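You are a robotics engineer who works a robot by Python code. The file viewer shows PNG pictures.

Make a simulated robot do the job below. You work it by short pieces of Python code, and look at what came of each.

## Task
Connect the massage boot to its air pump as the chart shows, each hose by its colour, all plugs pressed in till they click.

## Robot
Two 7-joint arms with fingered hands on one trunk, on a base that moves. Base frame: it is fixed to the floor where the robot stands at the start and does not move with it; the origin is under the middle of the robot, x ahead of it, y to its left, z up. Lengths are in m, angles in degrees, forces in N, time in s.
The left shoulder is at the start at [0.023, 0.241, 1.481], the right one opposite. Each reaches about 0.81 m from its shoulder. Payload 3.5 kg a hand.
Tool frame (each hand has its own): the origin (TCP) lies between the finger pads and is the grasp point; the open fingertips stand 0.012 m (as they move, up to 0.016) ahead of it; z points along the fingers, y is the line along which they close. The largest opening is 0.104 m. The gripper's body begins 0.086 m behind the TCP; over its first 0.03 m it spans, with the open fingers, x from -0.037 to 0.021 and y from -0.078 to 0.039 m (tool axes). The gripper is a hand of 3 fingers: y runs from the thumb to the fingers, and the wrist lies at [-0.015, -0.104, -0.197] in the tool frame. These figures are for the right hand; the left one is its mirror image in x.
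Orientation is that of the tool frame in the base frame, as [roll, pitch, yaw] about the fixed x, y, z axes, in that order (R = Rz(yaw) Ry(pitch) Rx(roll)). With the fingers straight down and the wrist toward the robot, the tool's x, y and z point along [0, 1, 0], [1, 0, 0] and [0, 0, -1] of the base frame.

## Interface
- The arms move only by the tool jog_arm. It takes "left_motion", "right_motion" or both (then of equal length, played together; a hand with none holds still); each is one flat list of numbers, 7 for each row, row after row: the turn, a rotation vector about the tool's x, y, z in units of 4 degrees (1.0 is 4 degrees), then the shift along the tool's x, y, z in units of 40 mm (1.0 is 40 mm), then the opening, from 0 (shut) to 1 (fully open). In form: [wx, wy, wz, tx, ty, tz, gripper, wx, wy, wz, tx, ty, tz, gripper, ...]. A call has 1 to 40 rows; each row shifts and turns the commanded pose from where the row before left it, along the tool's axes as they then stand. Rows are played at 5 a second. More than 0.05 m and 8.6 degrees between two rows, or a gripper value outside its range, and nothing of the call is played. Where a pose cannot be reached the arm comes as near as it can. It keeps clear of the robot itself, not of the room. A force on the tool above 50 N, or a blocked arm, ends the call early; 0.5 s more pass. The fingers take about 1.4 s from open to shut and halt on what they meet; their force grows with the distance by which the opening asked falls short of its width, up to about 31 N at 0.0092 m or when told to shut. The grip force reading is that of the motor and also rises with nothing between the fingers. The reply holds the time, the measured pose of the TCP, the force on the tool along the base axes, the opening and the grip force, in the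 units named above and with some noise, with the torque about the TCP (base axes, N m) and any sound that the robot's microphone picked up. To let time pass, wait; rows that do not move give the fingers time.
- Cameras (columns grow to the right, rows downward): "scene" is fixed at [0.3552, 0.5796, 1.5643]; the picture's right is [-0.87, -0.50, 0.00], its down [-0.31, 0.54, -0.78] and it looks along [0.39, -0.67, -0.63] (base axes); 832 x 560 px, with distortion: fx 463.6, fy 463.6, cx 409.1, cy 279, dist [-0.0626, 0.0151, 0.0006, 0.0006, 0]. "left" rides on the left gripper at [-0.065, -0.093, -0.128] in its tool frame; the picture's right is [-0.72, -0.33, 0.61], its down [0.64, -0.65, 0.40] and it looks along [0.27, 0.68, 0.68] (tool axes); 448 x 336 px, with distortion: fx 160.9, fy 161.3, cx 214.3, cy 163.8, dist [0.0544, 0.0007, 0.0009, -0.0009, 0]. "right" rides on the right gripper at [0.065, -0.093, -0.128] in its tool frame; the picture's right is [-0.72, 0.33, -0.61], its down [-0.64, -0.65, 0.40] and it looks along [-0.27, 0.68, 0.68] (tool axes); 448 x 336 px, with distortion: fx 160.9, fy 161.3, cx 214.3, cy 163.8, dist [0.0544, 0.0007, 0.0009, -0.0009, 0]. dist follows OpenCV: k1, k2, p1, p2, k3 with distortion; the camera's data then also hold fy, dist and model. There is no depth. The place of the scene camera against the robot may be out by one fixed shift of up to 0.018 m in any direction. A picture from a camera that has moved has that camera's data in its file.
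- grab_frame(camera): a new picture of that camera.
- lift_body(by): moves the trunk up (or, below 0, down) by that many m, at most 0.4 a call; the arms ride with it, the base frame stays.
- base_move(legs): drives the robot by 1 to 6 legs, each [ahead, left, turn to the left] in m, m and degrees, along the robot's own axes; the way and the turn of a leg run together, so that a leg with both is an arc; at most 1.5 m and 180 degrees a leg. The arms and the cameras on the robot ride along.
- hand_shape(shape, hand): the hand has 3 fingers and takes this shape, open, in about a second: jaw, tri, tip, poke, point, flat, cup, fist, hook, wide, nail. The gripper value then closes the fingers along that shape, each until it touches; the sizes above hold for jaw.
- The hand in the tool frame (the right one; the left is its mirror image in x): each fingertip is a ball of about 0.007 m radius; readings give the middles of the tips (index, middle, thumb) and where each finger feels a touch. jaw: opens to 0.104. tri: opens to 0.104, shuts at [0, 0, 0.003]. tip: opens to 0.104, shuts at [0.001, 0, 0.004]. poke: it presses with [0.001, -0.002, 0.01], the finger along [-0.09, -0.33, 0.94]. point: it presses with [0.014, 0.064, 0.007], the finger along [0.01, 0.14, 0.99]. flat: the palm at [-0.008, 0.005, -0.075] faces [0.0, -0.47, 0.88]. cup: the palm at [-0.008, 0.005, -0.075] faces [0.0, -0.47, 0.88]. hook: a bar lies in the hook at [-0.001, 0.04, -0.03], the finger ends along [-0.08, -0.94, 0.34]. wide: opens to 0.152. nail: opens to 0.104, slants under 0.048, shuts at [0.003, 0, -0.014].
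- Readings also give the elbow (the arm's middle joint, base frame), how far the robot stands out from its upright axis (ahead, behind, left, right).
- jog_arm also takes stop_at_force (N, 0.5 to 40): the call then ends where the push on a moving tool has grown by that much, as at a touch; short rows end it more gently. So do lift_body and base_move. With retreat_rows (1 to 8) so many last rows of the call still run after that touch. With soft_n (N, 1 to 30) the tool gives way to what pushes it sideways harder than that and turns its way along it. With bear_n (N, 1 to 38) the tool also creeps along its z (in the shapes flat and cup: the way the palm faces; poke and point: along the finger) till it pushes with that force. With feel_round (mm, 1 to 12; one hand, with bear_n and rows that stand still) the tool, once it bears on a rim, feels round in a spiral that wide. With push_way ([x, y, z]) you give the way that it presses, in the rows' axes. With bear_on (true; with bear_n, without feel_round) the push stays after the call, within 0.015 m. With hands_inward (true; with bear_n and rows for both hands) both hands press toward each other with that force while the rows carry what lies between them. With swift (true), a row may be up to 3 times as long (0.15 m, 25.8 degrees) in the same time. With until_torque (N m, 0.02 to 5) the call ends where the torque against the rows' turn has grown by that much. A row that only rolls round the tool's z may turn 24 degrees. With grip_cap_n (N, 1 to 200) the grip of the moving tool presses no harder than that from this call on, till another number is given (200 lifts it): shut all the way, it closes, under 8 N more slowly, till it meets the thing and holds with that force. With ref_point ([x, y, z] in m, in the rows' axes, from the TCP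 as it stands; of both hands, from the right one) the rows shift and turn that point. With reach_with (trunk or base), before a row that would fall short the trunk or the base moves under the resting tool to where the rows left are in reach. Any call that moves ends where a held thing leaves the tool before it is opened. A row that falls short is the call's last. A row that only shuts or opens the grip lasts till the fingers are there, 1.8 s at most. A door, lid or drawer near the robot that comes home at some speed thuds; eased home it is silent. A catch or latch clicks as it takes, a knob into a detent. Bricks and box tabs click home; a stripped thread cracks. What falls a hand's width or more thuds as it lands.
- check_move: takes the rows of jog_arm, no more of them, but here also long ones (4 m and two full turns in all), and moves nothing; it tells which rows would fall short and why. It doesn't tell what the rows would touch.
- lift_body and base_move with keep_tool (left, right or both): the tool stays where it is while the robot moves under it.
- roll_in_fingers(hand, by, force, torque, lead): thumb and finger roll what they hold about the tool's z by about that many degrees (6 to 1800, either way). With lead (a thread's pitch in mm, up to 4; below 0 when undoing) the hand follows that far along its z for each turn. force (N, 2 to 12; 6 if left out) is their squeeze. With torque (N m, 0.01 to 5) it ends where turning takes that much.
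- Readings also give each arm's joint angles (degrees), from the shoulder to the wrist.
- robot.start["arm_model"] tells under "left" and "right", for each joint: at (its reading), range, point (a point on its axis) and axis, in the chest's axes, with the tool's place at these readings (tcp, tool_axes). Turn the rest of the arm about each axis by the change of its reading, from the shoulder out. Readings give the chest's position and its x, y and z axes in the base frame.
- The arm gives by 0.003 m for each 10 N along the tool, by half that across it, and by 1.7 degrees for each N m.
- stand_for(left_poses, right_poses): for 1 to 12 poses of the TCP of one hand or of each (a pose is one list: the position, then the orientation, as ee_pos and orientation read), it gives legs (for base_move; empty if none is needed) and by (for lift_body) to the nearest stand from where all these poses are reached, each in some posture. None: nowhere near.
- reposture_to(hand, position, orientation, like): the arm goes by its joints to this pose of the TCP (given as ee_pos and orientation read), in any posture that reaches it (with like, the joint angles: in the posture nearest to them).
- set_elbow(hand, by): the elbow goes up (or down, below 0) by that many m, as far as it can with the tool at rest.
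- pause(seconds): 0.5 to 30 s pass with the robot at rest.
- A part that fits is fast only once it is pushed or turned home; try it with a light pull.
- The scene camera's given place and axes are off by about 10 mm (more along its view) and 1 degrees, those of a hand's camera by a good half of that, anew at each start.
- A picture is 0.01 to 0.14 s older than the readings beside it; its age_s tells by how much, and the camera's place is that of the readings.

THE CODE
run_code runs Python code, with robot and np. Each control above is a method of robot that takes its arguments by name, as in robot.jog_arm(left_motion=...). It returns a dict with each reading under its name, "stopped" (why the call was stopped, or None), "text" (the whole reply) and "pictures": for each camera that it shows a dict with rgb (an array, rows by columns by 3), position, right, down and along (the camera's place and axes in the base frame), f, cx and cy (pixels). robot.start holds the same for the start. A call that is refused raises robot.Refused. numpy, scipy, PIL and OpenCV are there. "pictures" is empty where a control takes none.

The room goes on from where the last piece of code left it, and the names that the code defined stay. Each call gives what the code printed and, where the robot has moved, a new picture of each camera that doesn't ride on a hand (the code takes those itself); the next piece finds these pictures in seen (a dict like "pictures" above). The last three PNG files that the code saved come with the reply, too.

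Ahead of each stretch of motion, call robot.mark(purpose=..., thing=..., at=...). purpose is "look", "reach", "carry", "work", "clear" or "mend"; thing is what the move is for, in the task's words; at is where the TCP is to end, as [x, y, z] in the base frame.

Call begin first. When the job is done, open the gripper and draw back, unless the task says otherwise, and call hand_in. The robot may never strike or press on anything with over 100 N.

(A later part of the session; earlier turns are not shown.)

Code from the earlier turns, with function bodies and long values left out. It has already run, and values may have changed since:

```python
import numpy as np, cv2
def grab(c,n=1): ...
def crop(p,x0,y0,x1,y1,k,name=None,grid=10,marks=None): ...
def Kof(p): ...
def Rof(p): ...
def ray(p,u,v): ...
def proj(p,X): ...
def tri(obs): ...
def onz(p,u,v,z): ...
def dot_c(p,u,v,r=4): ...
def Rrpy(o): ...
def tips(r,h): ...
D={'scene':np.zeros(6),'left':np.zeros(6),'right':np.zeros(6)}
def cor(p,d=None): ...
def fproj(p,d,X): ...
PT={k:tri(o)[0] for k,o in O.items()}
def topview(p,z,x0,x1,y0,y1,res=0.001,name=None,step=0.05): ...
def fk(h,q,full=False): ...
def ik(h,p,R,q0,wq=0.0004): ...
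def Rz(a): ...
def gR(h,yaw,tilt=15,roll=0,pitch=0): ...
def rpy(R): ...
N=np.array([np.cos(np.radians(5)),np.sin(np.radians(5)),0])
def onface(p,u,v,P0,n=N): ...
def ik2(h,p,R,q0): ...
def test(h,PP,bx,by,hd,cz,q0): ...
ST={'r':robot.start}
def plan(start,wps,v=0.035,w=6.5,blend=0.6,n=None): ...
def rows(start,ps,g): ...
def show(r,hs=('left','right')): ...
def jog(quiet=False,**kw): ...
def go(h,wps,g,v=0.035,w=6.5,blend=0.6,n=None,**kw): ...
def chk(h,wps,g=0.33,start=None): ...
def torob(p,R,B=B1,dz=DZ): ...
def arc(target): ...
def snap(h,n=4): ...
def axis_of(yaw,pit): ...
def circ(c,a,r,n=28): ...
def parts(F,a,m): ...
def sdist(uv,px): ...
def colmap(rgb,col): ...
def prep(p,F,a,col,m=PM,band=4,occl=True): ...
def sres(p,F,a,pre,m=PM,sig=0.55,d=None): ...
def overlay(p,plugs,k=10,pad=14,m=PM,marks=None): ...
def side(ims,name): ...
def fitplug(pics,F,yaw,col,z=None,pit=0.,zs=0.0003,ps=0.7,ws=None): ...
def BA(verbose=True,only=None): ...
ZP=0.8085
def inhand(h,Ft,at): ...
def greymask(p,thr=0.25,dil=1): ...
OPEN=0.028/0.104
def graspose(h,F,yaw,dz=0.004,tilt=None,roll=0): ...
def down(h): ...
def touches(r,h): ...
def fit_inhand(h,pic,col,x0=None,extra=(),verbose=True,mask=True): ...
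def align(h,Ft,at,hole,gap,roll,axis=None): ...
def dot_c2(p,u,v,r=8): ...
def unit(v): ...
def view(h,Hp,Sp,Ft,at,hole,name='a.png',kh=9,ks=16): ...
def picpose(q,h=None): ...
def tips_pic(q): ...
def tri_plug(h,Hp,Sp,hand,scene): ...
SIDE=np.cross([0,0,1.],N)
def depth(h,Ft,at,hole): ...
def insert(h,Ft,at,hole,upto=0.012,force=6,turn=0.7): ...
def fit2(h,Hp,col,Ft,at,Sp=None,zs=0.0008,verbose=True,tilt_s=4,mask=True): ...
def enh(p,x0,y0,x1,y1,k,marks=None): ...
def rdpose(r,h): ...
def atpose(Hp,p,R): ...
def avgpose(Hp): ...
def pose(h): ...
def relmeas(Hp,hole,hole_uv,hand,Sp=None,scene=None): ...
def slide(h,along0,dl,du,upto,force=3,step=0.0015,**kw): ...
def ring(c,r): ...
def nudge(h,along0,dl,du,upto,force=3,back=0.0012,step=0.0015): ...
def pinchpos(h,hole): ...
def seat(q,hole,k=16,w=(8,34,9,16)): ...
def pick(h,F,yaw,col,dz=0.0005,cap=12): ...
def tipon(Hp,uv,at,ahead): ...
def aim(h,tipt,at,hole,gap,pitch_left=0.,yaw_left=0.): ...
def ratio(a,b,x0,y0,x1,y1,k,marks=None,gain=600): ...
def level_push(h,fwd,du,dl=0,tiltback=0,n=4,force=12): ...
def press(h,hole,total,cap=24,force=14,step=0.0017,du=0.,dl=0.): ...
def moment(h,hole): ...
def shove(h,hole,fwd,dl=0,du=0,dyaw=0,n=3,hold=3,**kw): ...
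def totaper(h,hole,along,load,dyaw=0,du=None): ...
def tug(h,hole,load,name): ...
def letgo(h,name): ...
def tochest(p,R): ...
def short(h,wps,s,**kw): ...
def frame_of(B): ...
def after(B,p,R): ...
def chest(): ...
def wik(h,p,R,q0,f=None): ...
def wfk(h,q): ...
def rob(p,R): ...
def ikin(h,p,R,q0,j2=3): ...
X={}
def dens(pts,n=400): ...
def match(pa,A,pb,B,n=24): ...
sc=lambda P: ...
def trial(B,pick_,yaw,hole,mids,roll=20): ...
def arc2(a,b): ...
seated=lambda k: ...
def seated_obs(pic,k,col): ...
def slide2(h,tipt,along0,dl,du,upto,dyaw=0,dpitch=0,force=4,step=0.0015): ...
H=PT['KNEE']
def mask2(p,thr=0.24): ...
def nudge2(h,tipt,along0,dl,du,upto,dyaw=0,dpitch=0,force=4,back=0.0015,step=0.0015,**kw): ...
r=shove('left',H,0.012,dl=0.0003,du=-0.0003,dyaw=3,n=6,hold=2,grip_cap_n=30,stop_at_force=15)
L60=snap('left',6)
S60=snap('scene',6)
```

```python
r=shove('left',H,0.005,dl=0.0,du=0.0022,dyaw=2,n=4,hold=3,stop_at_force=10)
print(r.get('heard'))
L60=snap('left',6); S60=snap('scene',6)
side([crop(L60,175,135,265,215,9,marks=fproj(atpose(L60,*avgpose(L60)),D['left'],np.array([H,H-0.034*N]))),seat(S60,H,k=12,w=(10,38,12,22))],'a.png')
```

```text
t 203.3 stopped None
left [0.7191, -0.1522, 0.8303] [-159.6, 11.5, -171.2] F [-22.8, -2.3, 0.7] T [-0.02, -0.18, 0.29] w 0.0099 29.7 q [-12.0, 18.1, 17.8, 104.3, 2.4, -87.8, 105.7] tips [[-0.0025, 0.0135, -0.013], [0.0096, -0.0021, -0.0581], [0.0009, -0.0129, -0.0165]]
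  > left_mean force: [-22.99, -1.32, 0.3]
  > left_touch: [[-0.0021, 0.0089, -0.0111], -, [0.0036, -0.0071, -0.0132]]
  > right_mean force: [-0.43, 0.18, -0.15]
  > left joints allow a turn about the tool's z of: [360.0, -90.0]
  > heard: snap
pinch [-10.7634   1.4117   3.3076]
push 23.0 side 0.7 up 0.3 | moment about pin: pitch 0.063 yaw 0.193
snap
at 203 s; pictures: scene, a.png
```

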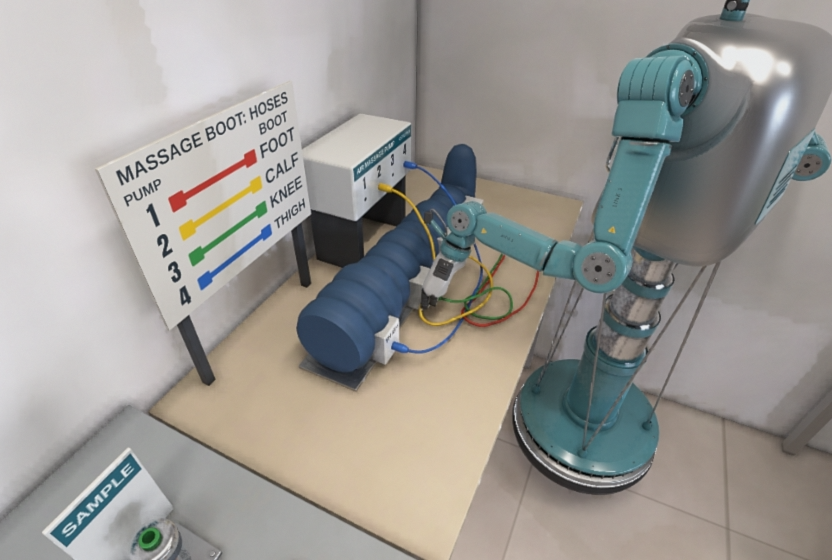

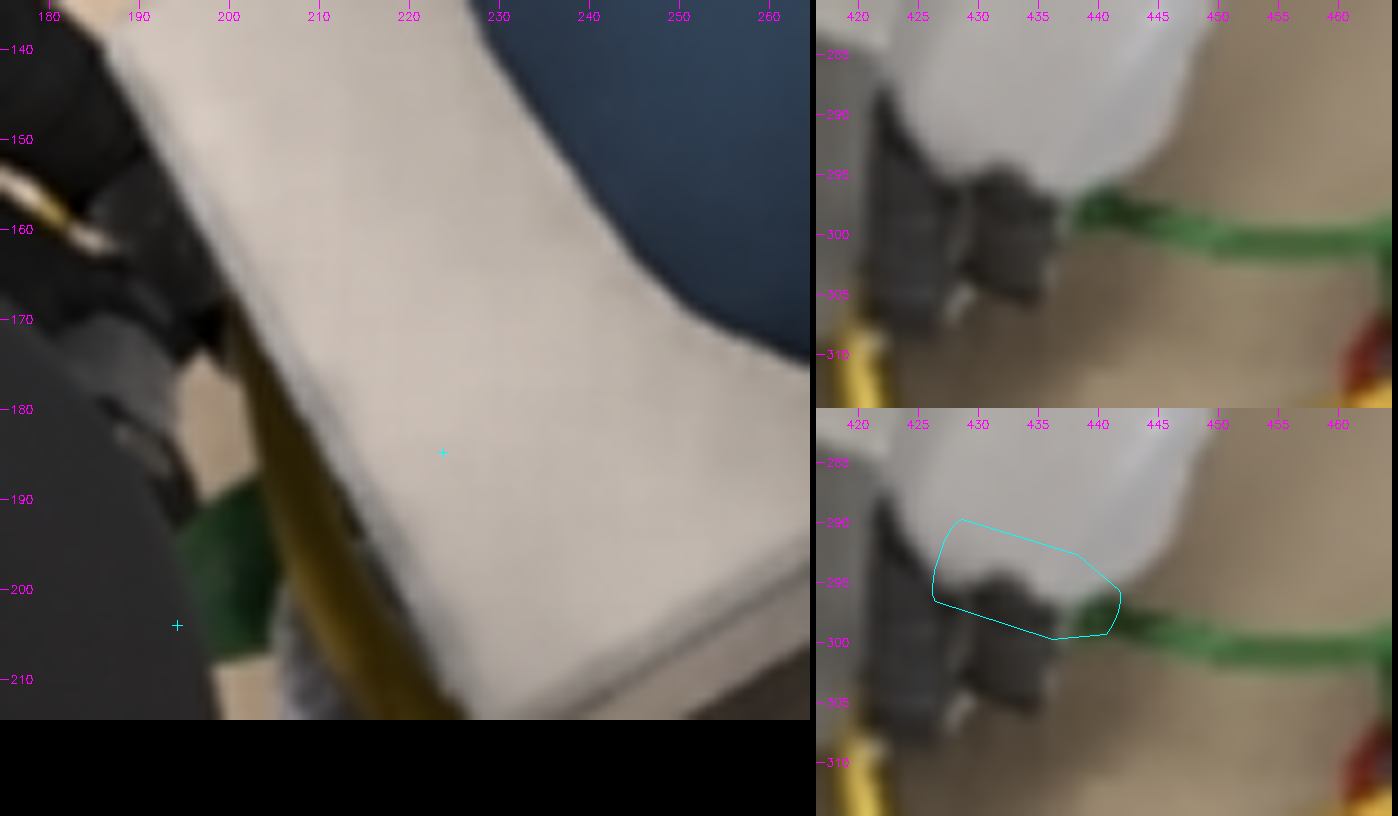

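```python
tug('left',H,23,'green plug in the boot socket KNEE')
s=pose('left'); p,R=s
g1=graspose('left',X['g1'][:3],-80,dz=0.001); hov=(g1[0]+[0,0,0.045],g1[1])
wps=[(p+[0,0,0.014]-0.017*N,R),(p+[0,0,0.06]-0.04*N,R),(np.array([0.635,-0.28,0.915]),gR('left',-25,13,14)),(np.array([0.645,-0.45,0.90]),gR('left',-65,13,4)),hov]
n,t,ps=short('left',wps,s,v=0.035,w=7); print(n,t,len(ps))
if n==0:
    letgo('left','green plug in the boot socket KNEE')
    s=pose('left'); ps=plan(s,wps,v=0.035,w=7,blend=0.4)
    robot.mark(purpose='reach',thing='other green plug',at=[float(v) for v in g1[0]])
    r=jog(left_motion=rows(s,ps,OPEN),grip_cap_n=12)
    L61=snap('left',8); S61=snap('scene',8); greymask(L61,0.24,1)
    side([crop(S61,390,170,580,370,5,grid=20),seat(S61,H,k=10,w=(10,38,12,22))],'a.png')
    crop(L61,0,0,448,336,3,name='b.png',grid=40)
```

```text
pull 4.0 N pinch [-12.8042   0.689    3.9982] width 0.0094 None None
0 every row is in reach 18
t 209.8 stopped None
left [0.6707, -0.5414, 0.8425] [179.8, 12.9, 100.0] F [0.2, 0.1, -0.9] T [0.0, 0.01, -0.03] w 0.0297 0.1 q [2.7, 11.2, -45.0, 104.2, -25.5, -75.2, 81.0] tips [[-0.0016, 0.0218, -0.0142], [0.0094, -0.0035, -0.0466], [-0.0023, -0.0216, -0.0147]]
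  > left joints allow a turn about the tool's z of: [360.0, -20.0]
at 210 s; pictures: scene, a.png, b.png
```

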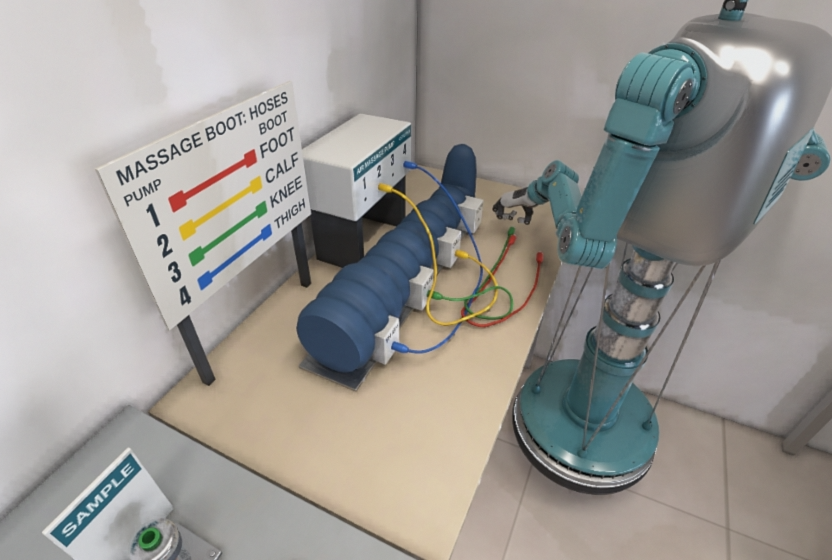

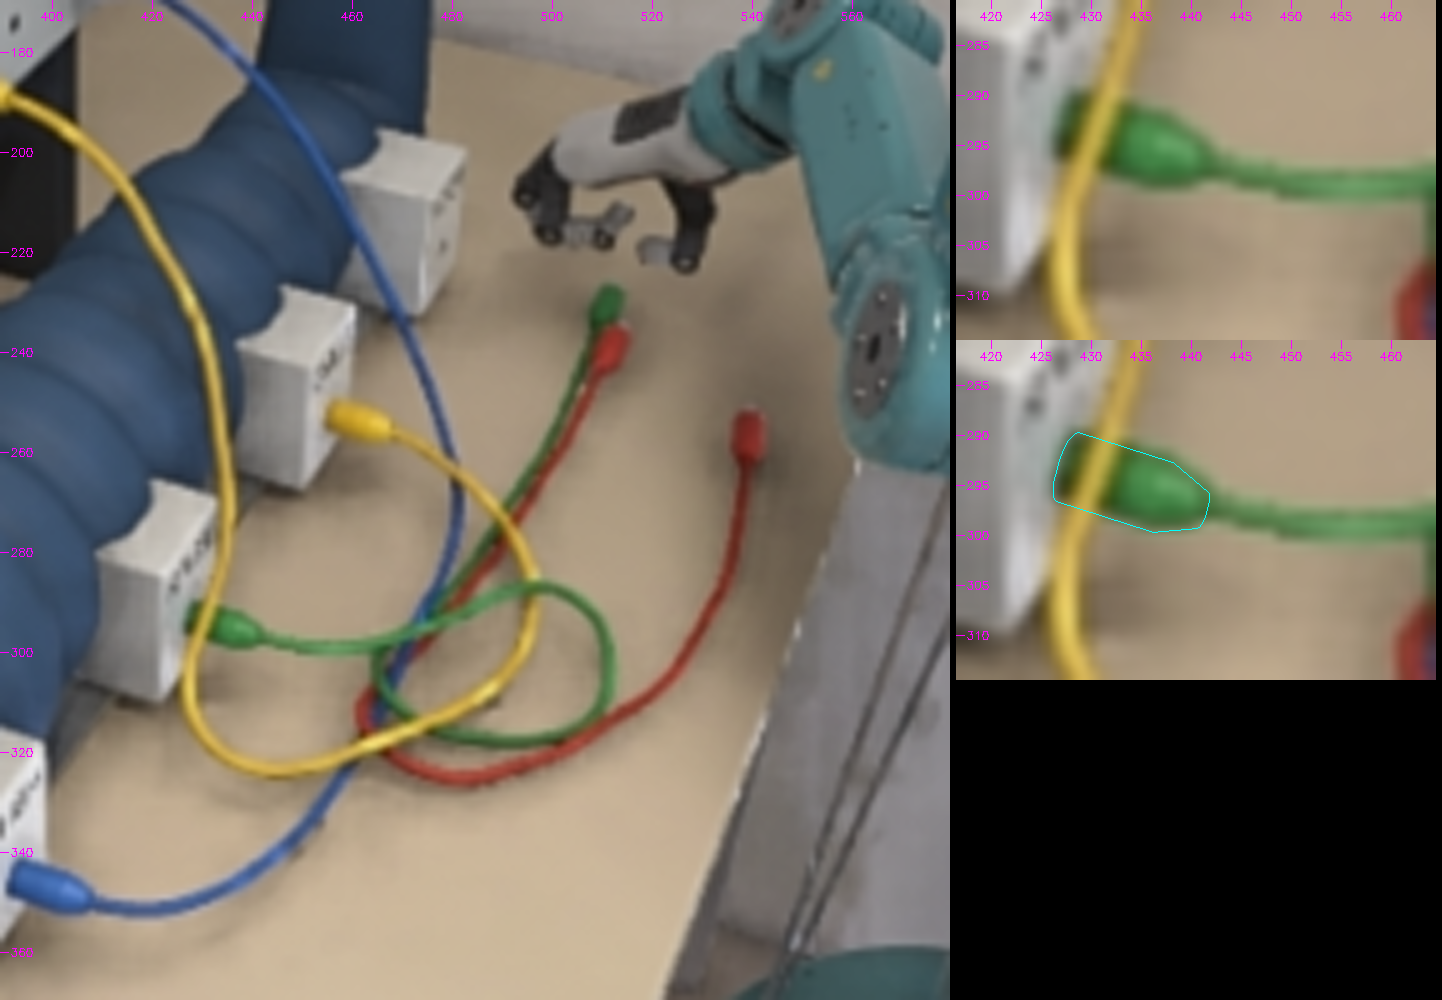

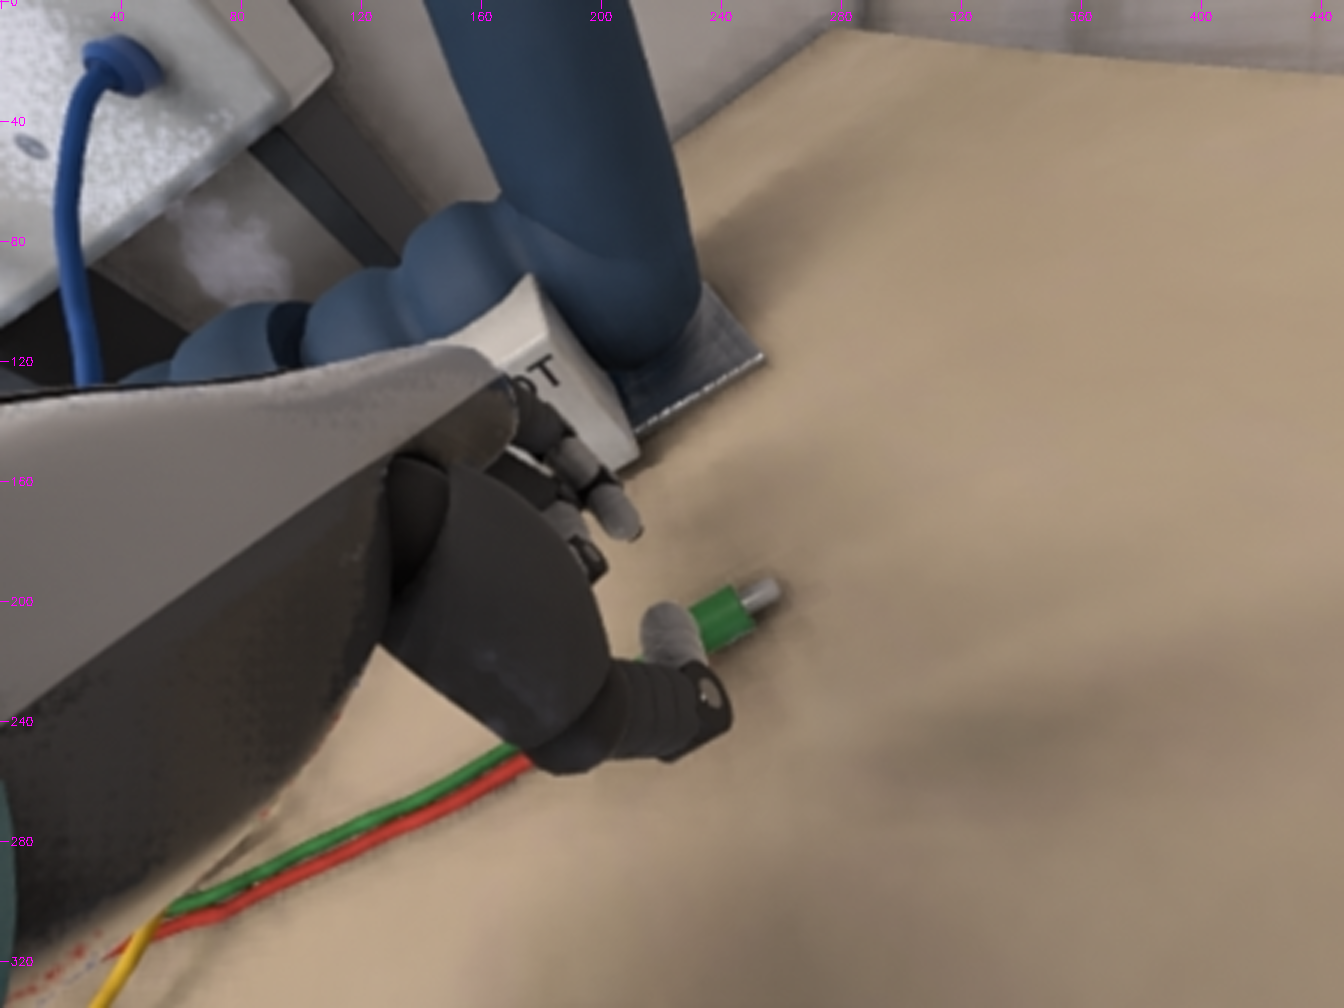

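```python
a=fitplug([L61],X['g1'][:3]+[0,0.002,0],-80,'g',z=ZP); print(a); X['g1']=a
X['r1']=fitplug([S61],X['r1'][:3],-84,'r',z=ZP); print(X['r1'])
f=onz(cor(S61),539.3,252.5,ZP); t=onz(cor(S61),539,261,ZP); yaw=np.degrees(np.arctan2(*(f-t)[[1,0]])); print(f,t,yaw)
X['r2']=fitplug([S61],(f+t)/2+0.017*axis_of(yaw,0),yaw,'r',z=ZP); print(X['r2'])
side([overlay(L61,[(a[:3],axis_of(*a[3:]))],k=12,pad=12),overlay(S61,[(X[k][:3],axis_of(*X[k][3:])) for k in ('g1','r1','r2')],k=14,pad=6)],'a.png')
```

```text
[  0.6708  -0.5584   0.8085 -81.9744  -0.0032]
[  0.652   -0.5159   0.8085 -84.4135  -0.0424]
[ 0.5632 -0.4846  0.8085] [ 0.5515 -0.4469  0.8085] -72.7903527375194
[  0.5597  -0.4749   0.8085 -74.2355  -0.0155]
at 210 s; pictures: a.png
```

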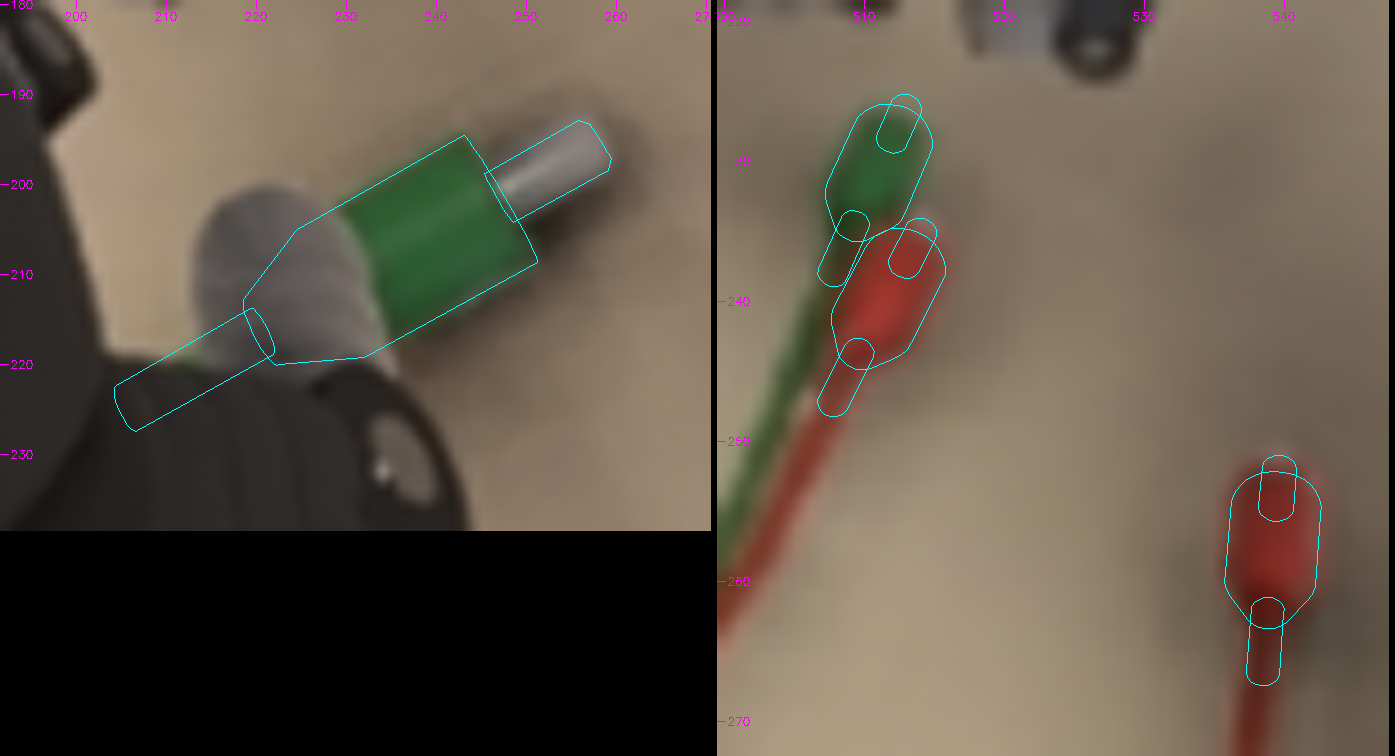

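```python
Fg=np.array([0.671,-0.5583,ZP])
Ft,at,L62=pick('left',Fg,-81,'g',dz=0.001)
```

```text
t 213.5 stopped None
left [0.6665, -0.5412, 0.7952] [-179.6, 13.2, 99.0] F [0.7, 0.9, 0.1] T [0.0, 0.0, -0.04] w 0.0119 11.8 q [2.1, 10.6, -45.2, 94.6, -27.1, -66.2, 84.7] tips [[-0.0031, 0.0126, -0.0149], [0.009, -0.003, -0.0566], [-0.0029, -0.0141, -0.0155]]
  > left_mean force: [0.01, 0.47, -0.12]
  > left_touch: [[-0.0032, 0.0077, -0.0135], -, [-0.0031, -0.0089, -0.0153]]
  > right_mean force: [-0.3, 0.23, -0.02]
  > left joints allow a turn about the tool's z of: [360.0, -30.0]
ball centres [[ 0.6792 -0.539   0.8092]
 [ 0.6528 -0.5428  0.8099]]
F [-0.0211 -0.002  -0.0111] yaw -2.9 tilt 13.0 ahead of pinch 18.8
at 214 s; pictures: scene, a.png
```

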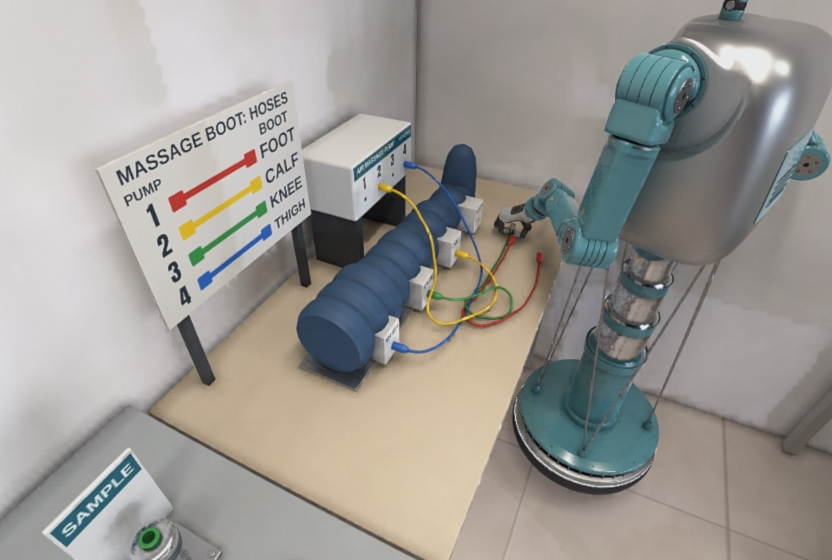

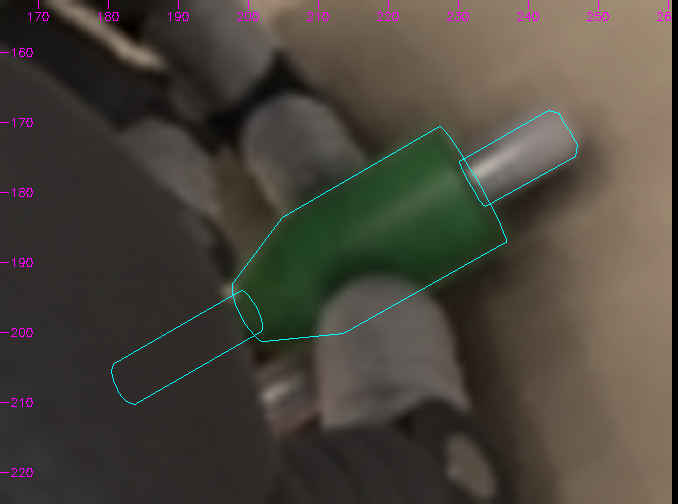

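```python
s=pose('left'); p,R=s
T5=align('left',Ft,at,PT['P3'],0.032,12); T6=align('left',Ft,at,PT['P3'],-0.03,12); print(T5[0])
w3=(np.array([0.765,-0.415,0.995]),gR('left',-20,16,11))
wps=[(p+[0.001,0,0.03],R),(np.array([0.695,-0.505,0.915]),gR('left',-55,18,7)),w3]
n,t,ps=short('left',wps+[(np.array([0.83,-0.352,1.002]),gR('left',2,14,12)),T5,T6],s,v=0.03,w=6); print(n,t,len(ps))
if n==0:
    robot.mark(purpose='carry',thing='green plug to pump socket 3',at=[float(v) for v in T5[0]])
    r=go('left',wps,0.0,v=0.025,w=6,grip_cap_n=14)
    L63=snap('left',6); S63=snap('scene',6)
    side([crop(L63,60,40,380,330,2,grid=40),crop(S63,390,130,580,370,4,grid=20)],'a.png')
```

```text
[ 0.8754 -0.3417  0.9932]
0 every row is in reach 21
t 217.0 stopped None
left [0.765, -0.415, 0.9966] [-168.4, 16.0, 163.1] F [-1.3, 0.3, -1.3] T [-0.05, -0.04, -0.04] w 0.0116 14.4 q [13.9, -6.6, -11.4, 117.9, -36.4, -115.1, 86.2] tips [[-0.0038, 0.0134, -0.0139], [0.0087, -0.0021, -0.0572], [-0.0019, -0.0138, -0.0156]]
  > left_touch: [[-0.0036, 0.0092, -0.0136], -, [-0.0026, -0.0085, -0.0151]]
  > left joints allow a turn about the tool's z of: [140.0, 0.0]
at 219 s; pictures: scene, a.png
```

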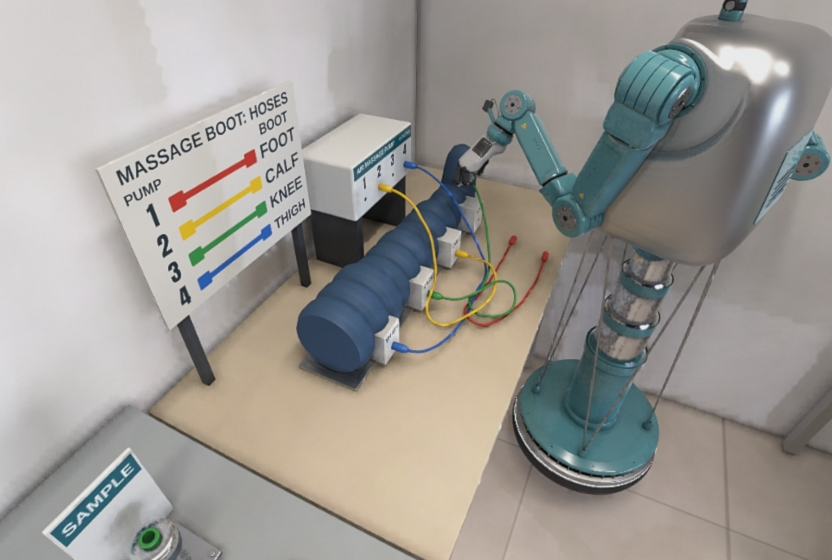

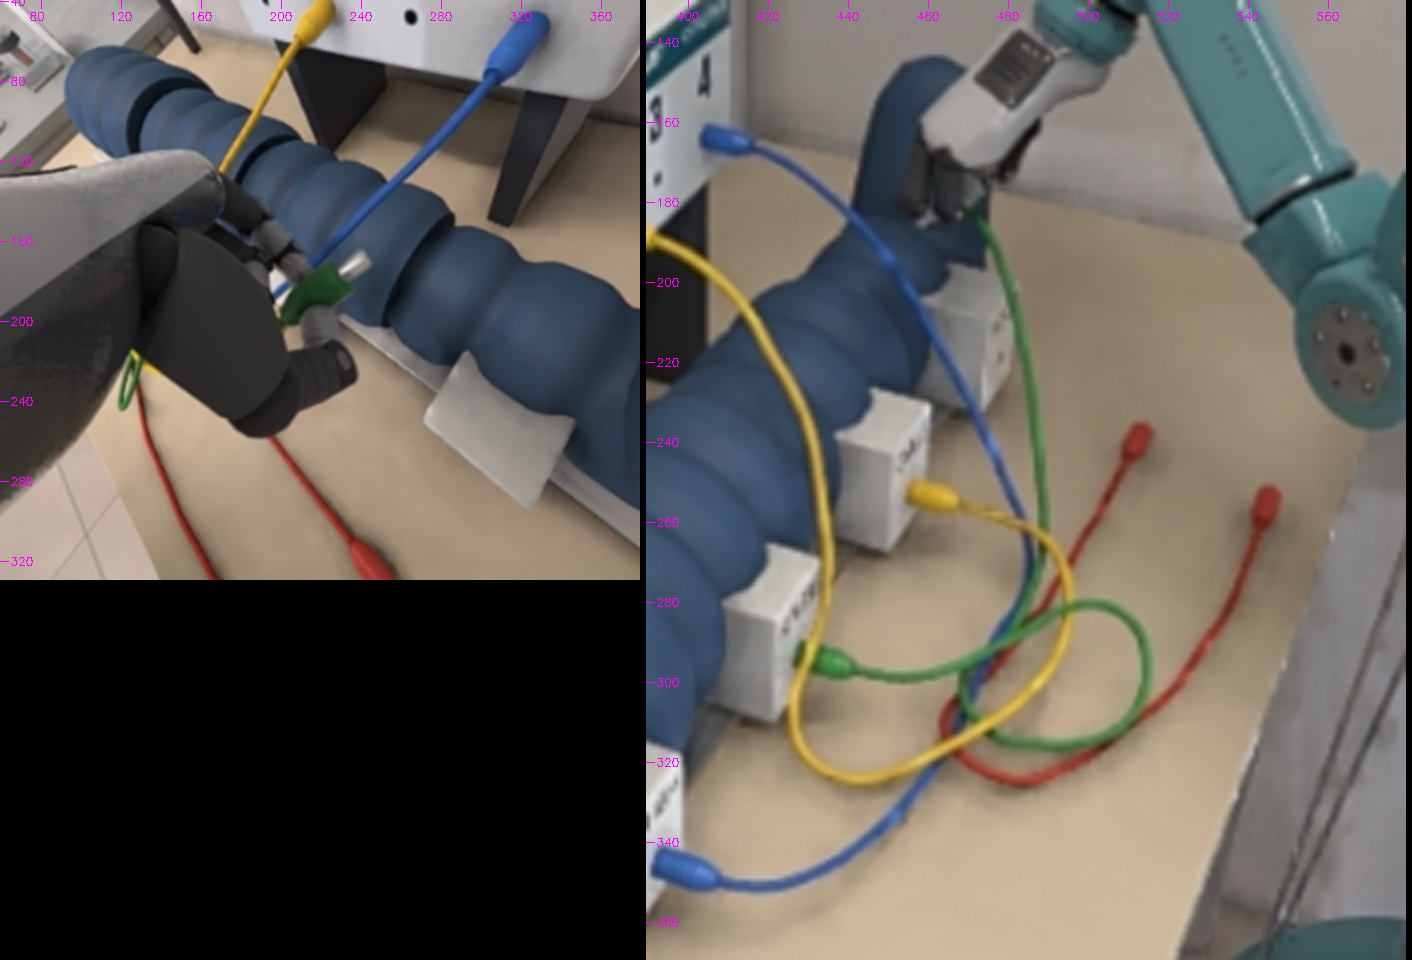

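```python
s=pose('left')
T5=align('left',Ft,at,PT['P3'],0.036,12)
wps=[(np.array([0.83,-0.352,1.000]),gR('left',2,14,12)),T5]
n,t,ps=short('left',wps,s,v=0.018,w=5); print(n,t,len(ps))
if n==0:
    r=jog(left_motion=rows(s,ps,0.0))
    L64=snap('left',6); S64=snap('scene',8)
    view('left',L64,S64,Ft,at,PT['P3'],name='a.png',kh=9,ks=16)
    side([crop(L64,60,40,380,330,2,grid=40),crop(S64,370,130,570,370,4,grid=20)],'b.png')
```

```text
0 every row is in reach 10
t 221.6 stopped None
left [0.8701, -0.3412, 0.993] [-168.1, 12.2, -169.5] F [-1.3, -1.1, -1.4] T [0.03, -0.06, -0.02] w 0.0113 13.8 q [35.1, -3.4, 4.8, 87.0, -37.0, -114.6, 101.5] tips [[-0.002, 0.0119, -0.0135], [0.0087, -0.0021, -0.0572], [-0.0019, -0.0151, -0.015]]
  > left_touch: [[-0.002, 0.008, -0.0137], -, [-0.0033, -0.0101, -0.0152]]
  > left joints allow a turn about the tool's z of: [320.0, -110.0]
left tip,front,tail,hole [[244.5, 171.5], [230.8, 179.3], [198.9, 197.6], [283.1, 150.7]]
scene tip,front,tail,hole [[404.9, 177.7], [409.9, 178.8], [422.1, 181.7], [392.4, 174.2]]
tip - hole: along -36.1 left 1.2 up -1.1 mm; axis yaw 5.1 pitch 0.1
at 222 s; pictures: scene, a.png, b.png
```

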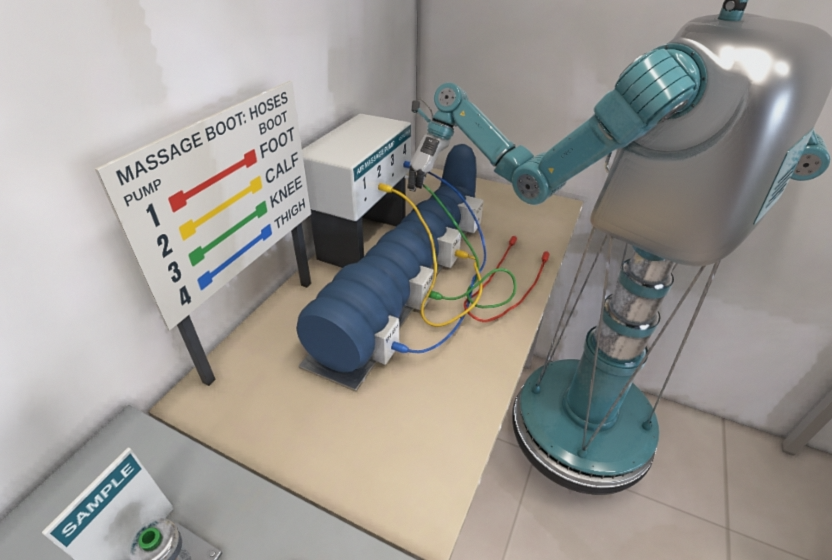

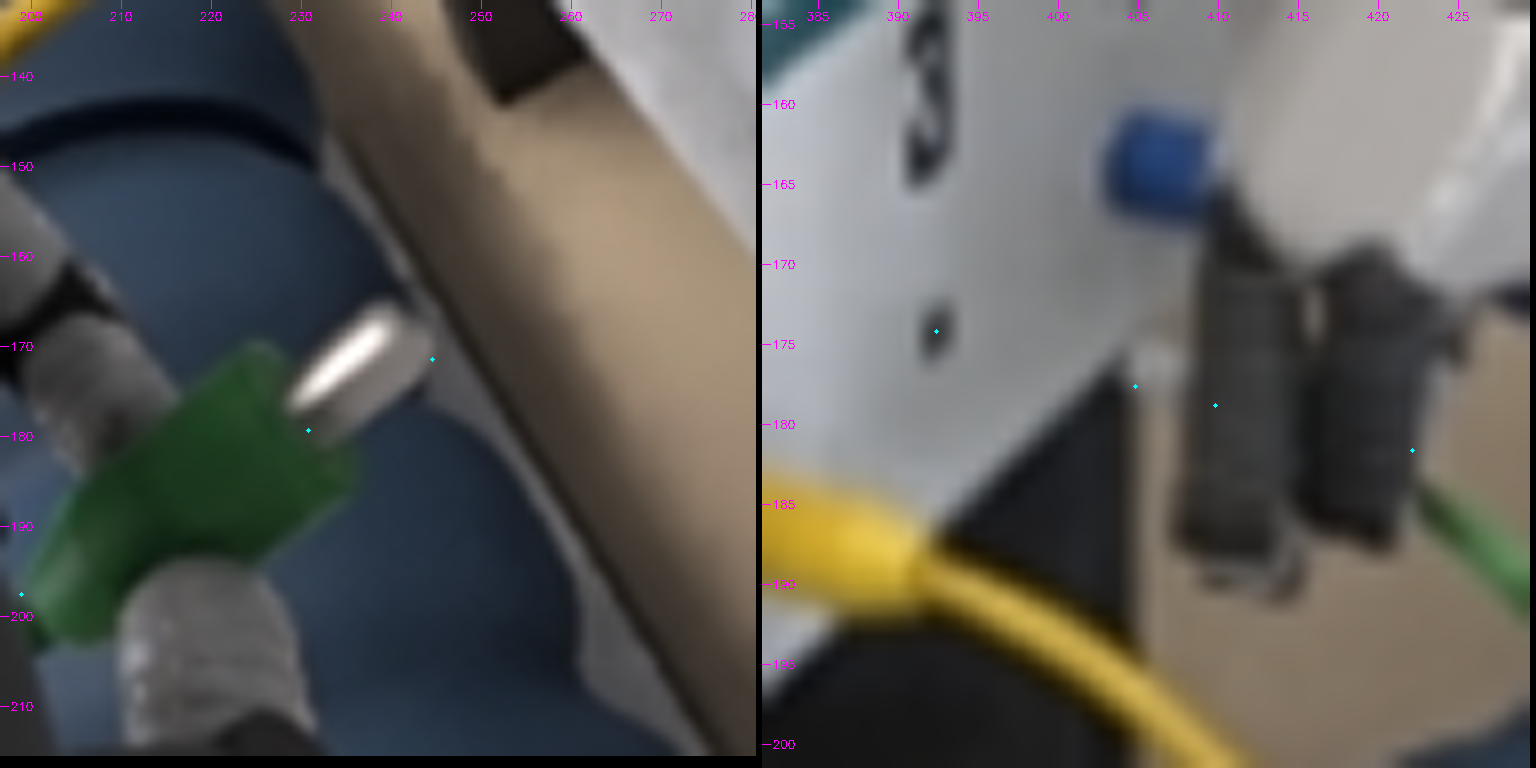

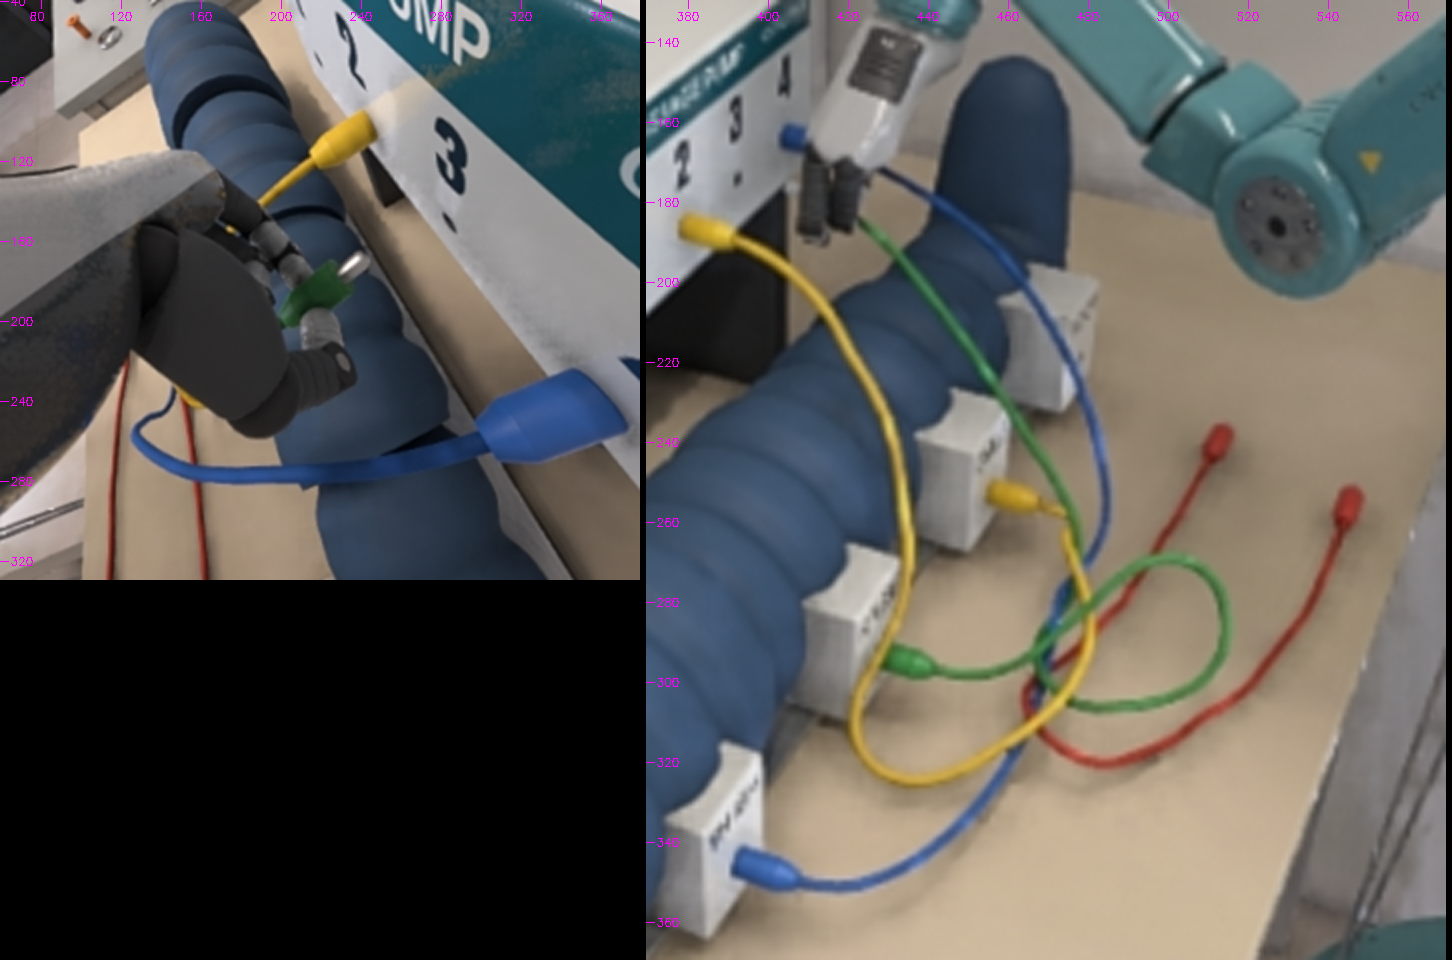

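```python
L64=snap('left',12); S64=snap('scene',16)
a0=unit([-1,np.tan(np.radians(0)),np.tan(np.radians(0))])
Ft2,at2=fit2('left',L64,'g',np.array([-0.021,-0.001,-0.014]),a0,tilt_s=12)
side([overlay(L64,[(lambda p,R:(p+R@Ft2,R@at2))(*picpose(L64))],k=12,pad=8),enh(L64,272,138,297,163,16),enh(S64,388,168,428,196,14)],'a.png')
p,R=avgpose(L64); E=p+R@(Ft2+at2*0.014)-PT['P3']; print('tip by hand fit',np.array([E@N,E@SIDE,E[2]])*1e3, 'axis',np.degrees(np.arctan2((R@at2)[1],(R@at2)[0])),np.degrees(np.arcsin((R@at2)[2])))
p,R,out=relmeas(L64,PT['P3'],dot_c2(L64,283,150,7),[(241.5,167.0)],S64,[(404.5,176.2)]); print(dot_c2(L64,283,150,7))
```

```text
F [-0.0192 -0.0053 -0.0193] yaw -12.0 tilt -16.4 ahead of pinch 18.2
tip by hand fit [-41.6212  -1.4729  14.1136] axis 1.2709117194484894 30.27369576360772
pose shift [0.1191 0.4034 0.2083]
along,left,up [-37.3055   4.2949   4.6402] tool [-0.0348 -0.0011 -0.014 ] [array([0.1, 0. ]), array([ 0.2, -0.3])]
pinch [-69.3234   0.7864  -1.9738]
(284.23140509415316, 150.7223450796536)
at 222 s; pictures: a.png
```

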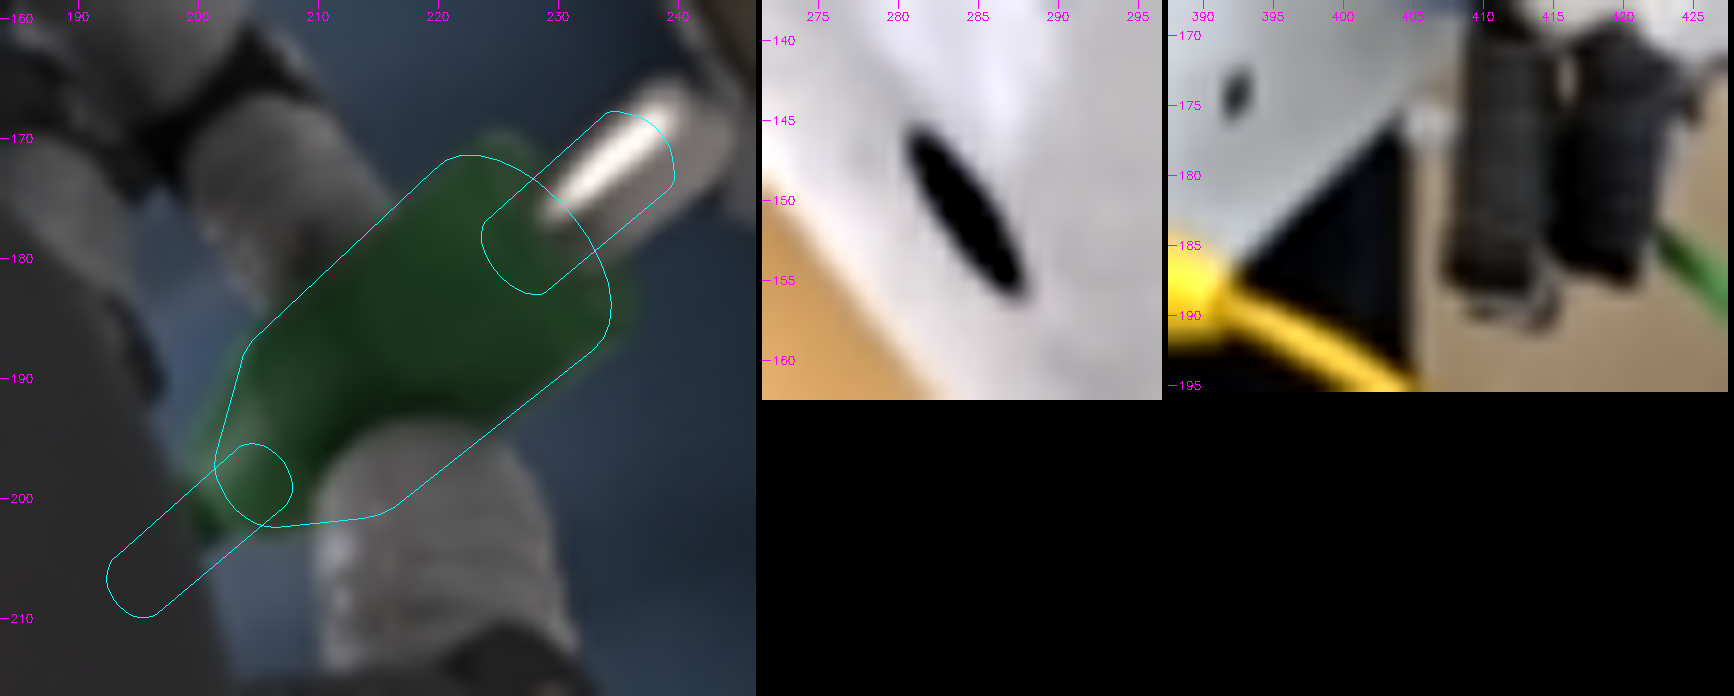

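```python
side([crop(S64,440,235,530,335,11,grid=10)],'a.png')
side([crop(S63,440,235,530,335,8,grid=10),crop(S61,440,235,530,335,8,grid=10)],'b.png')
R64=snap('right',6); crop(R64,0,0,448,336,2,name='c.png',grid=40)
r=ST['r']; print(r['left_contact_force'],r['left_ft_torque'])
```

```text
[-1.3, -1.1, -1.4] [0.03, -0.06, -0.02]
at 222 s; pictures: a.png, b.png, c.png
```

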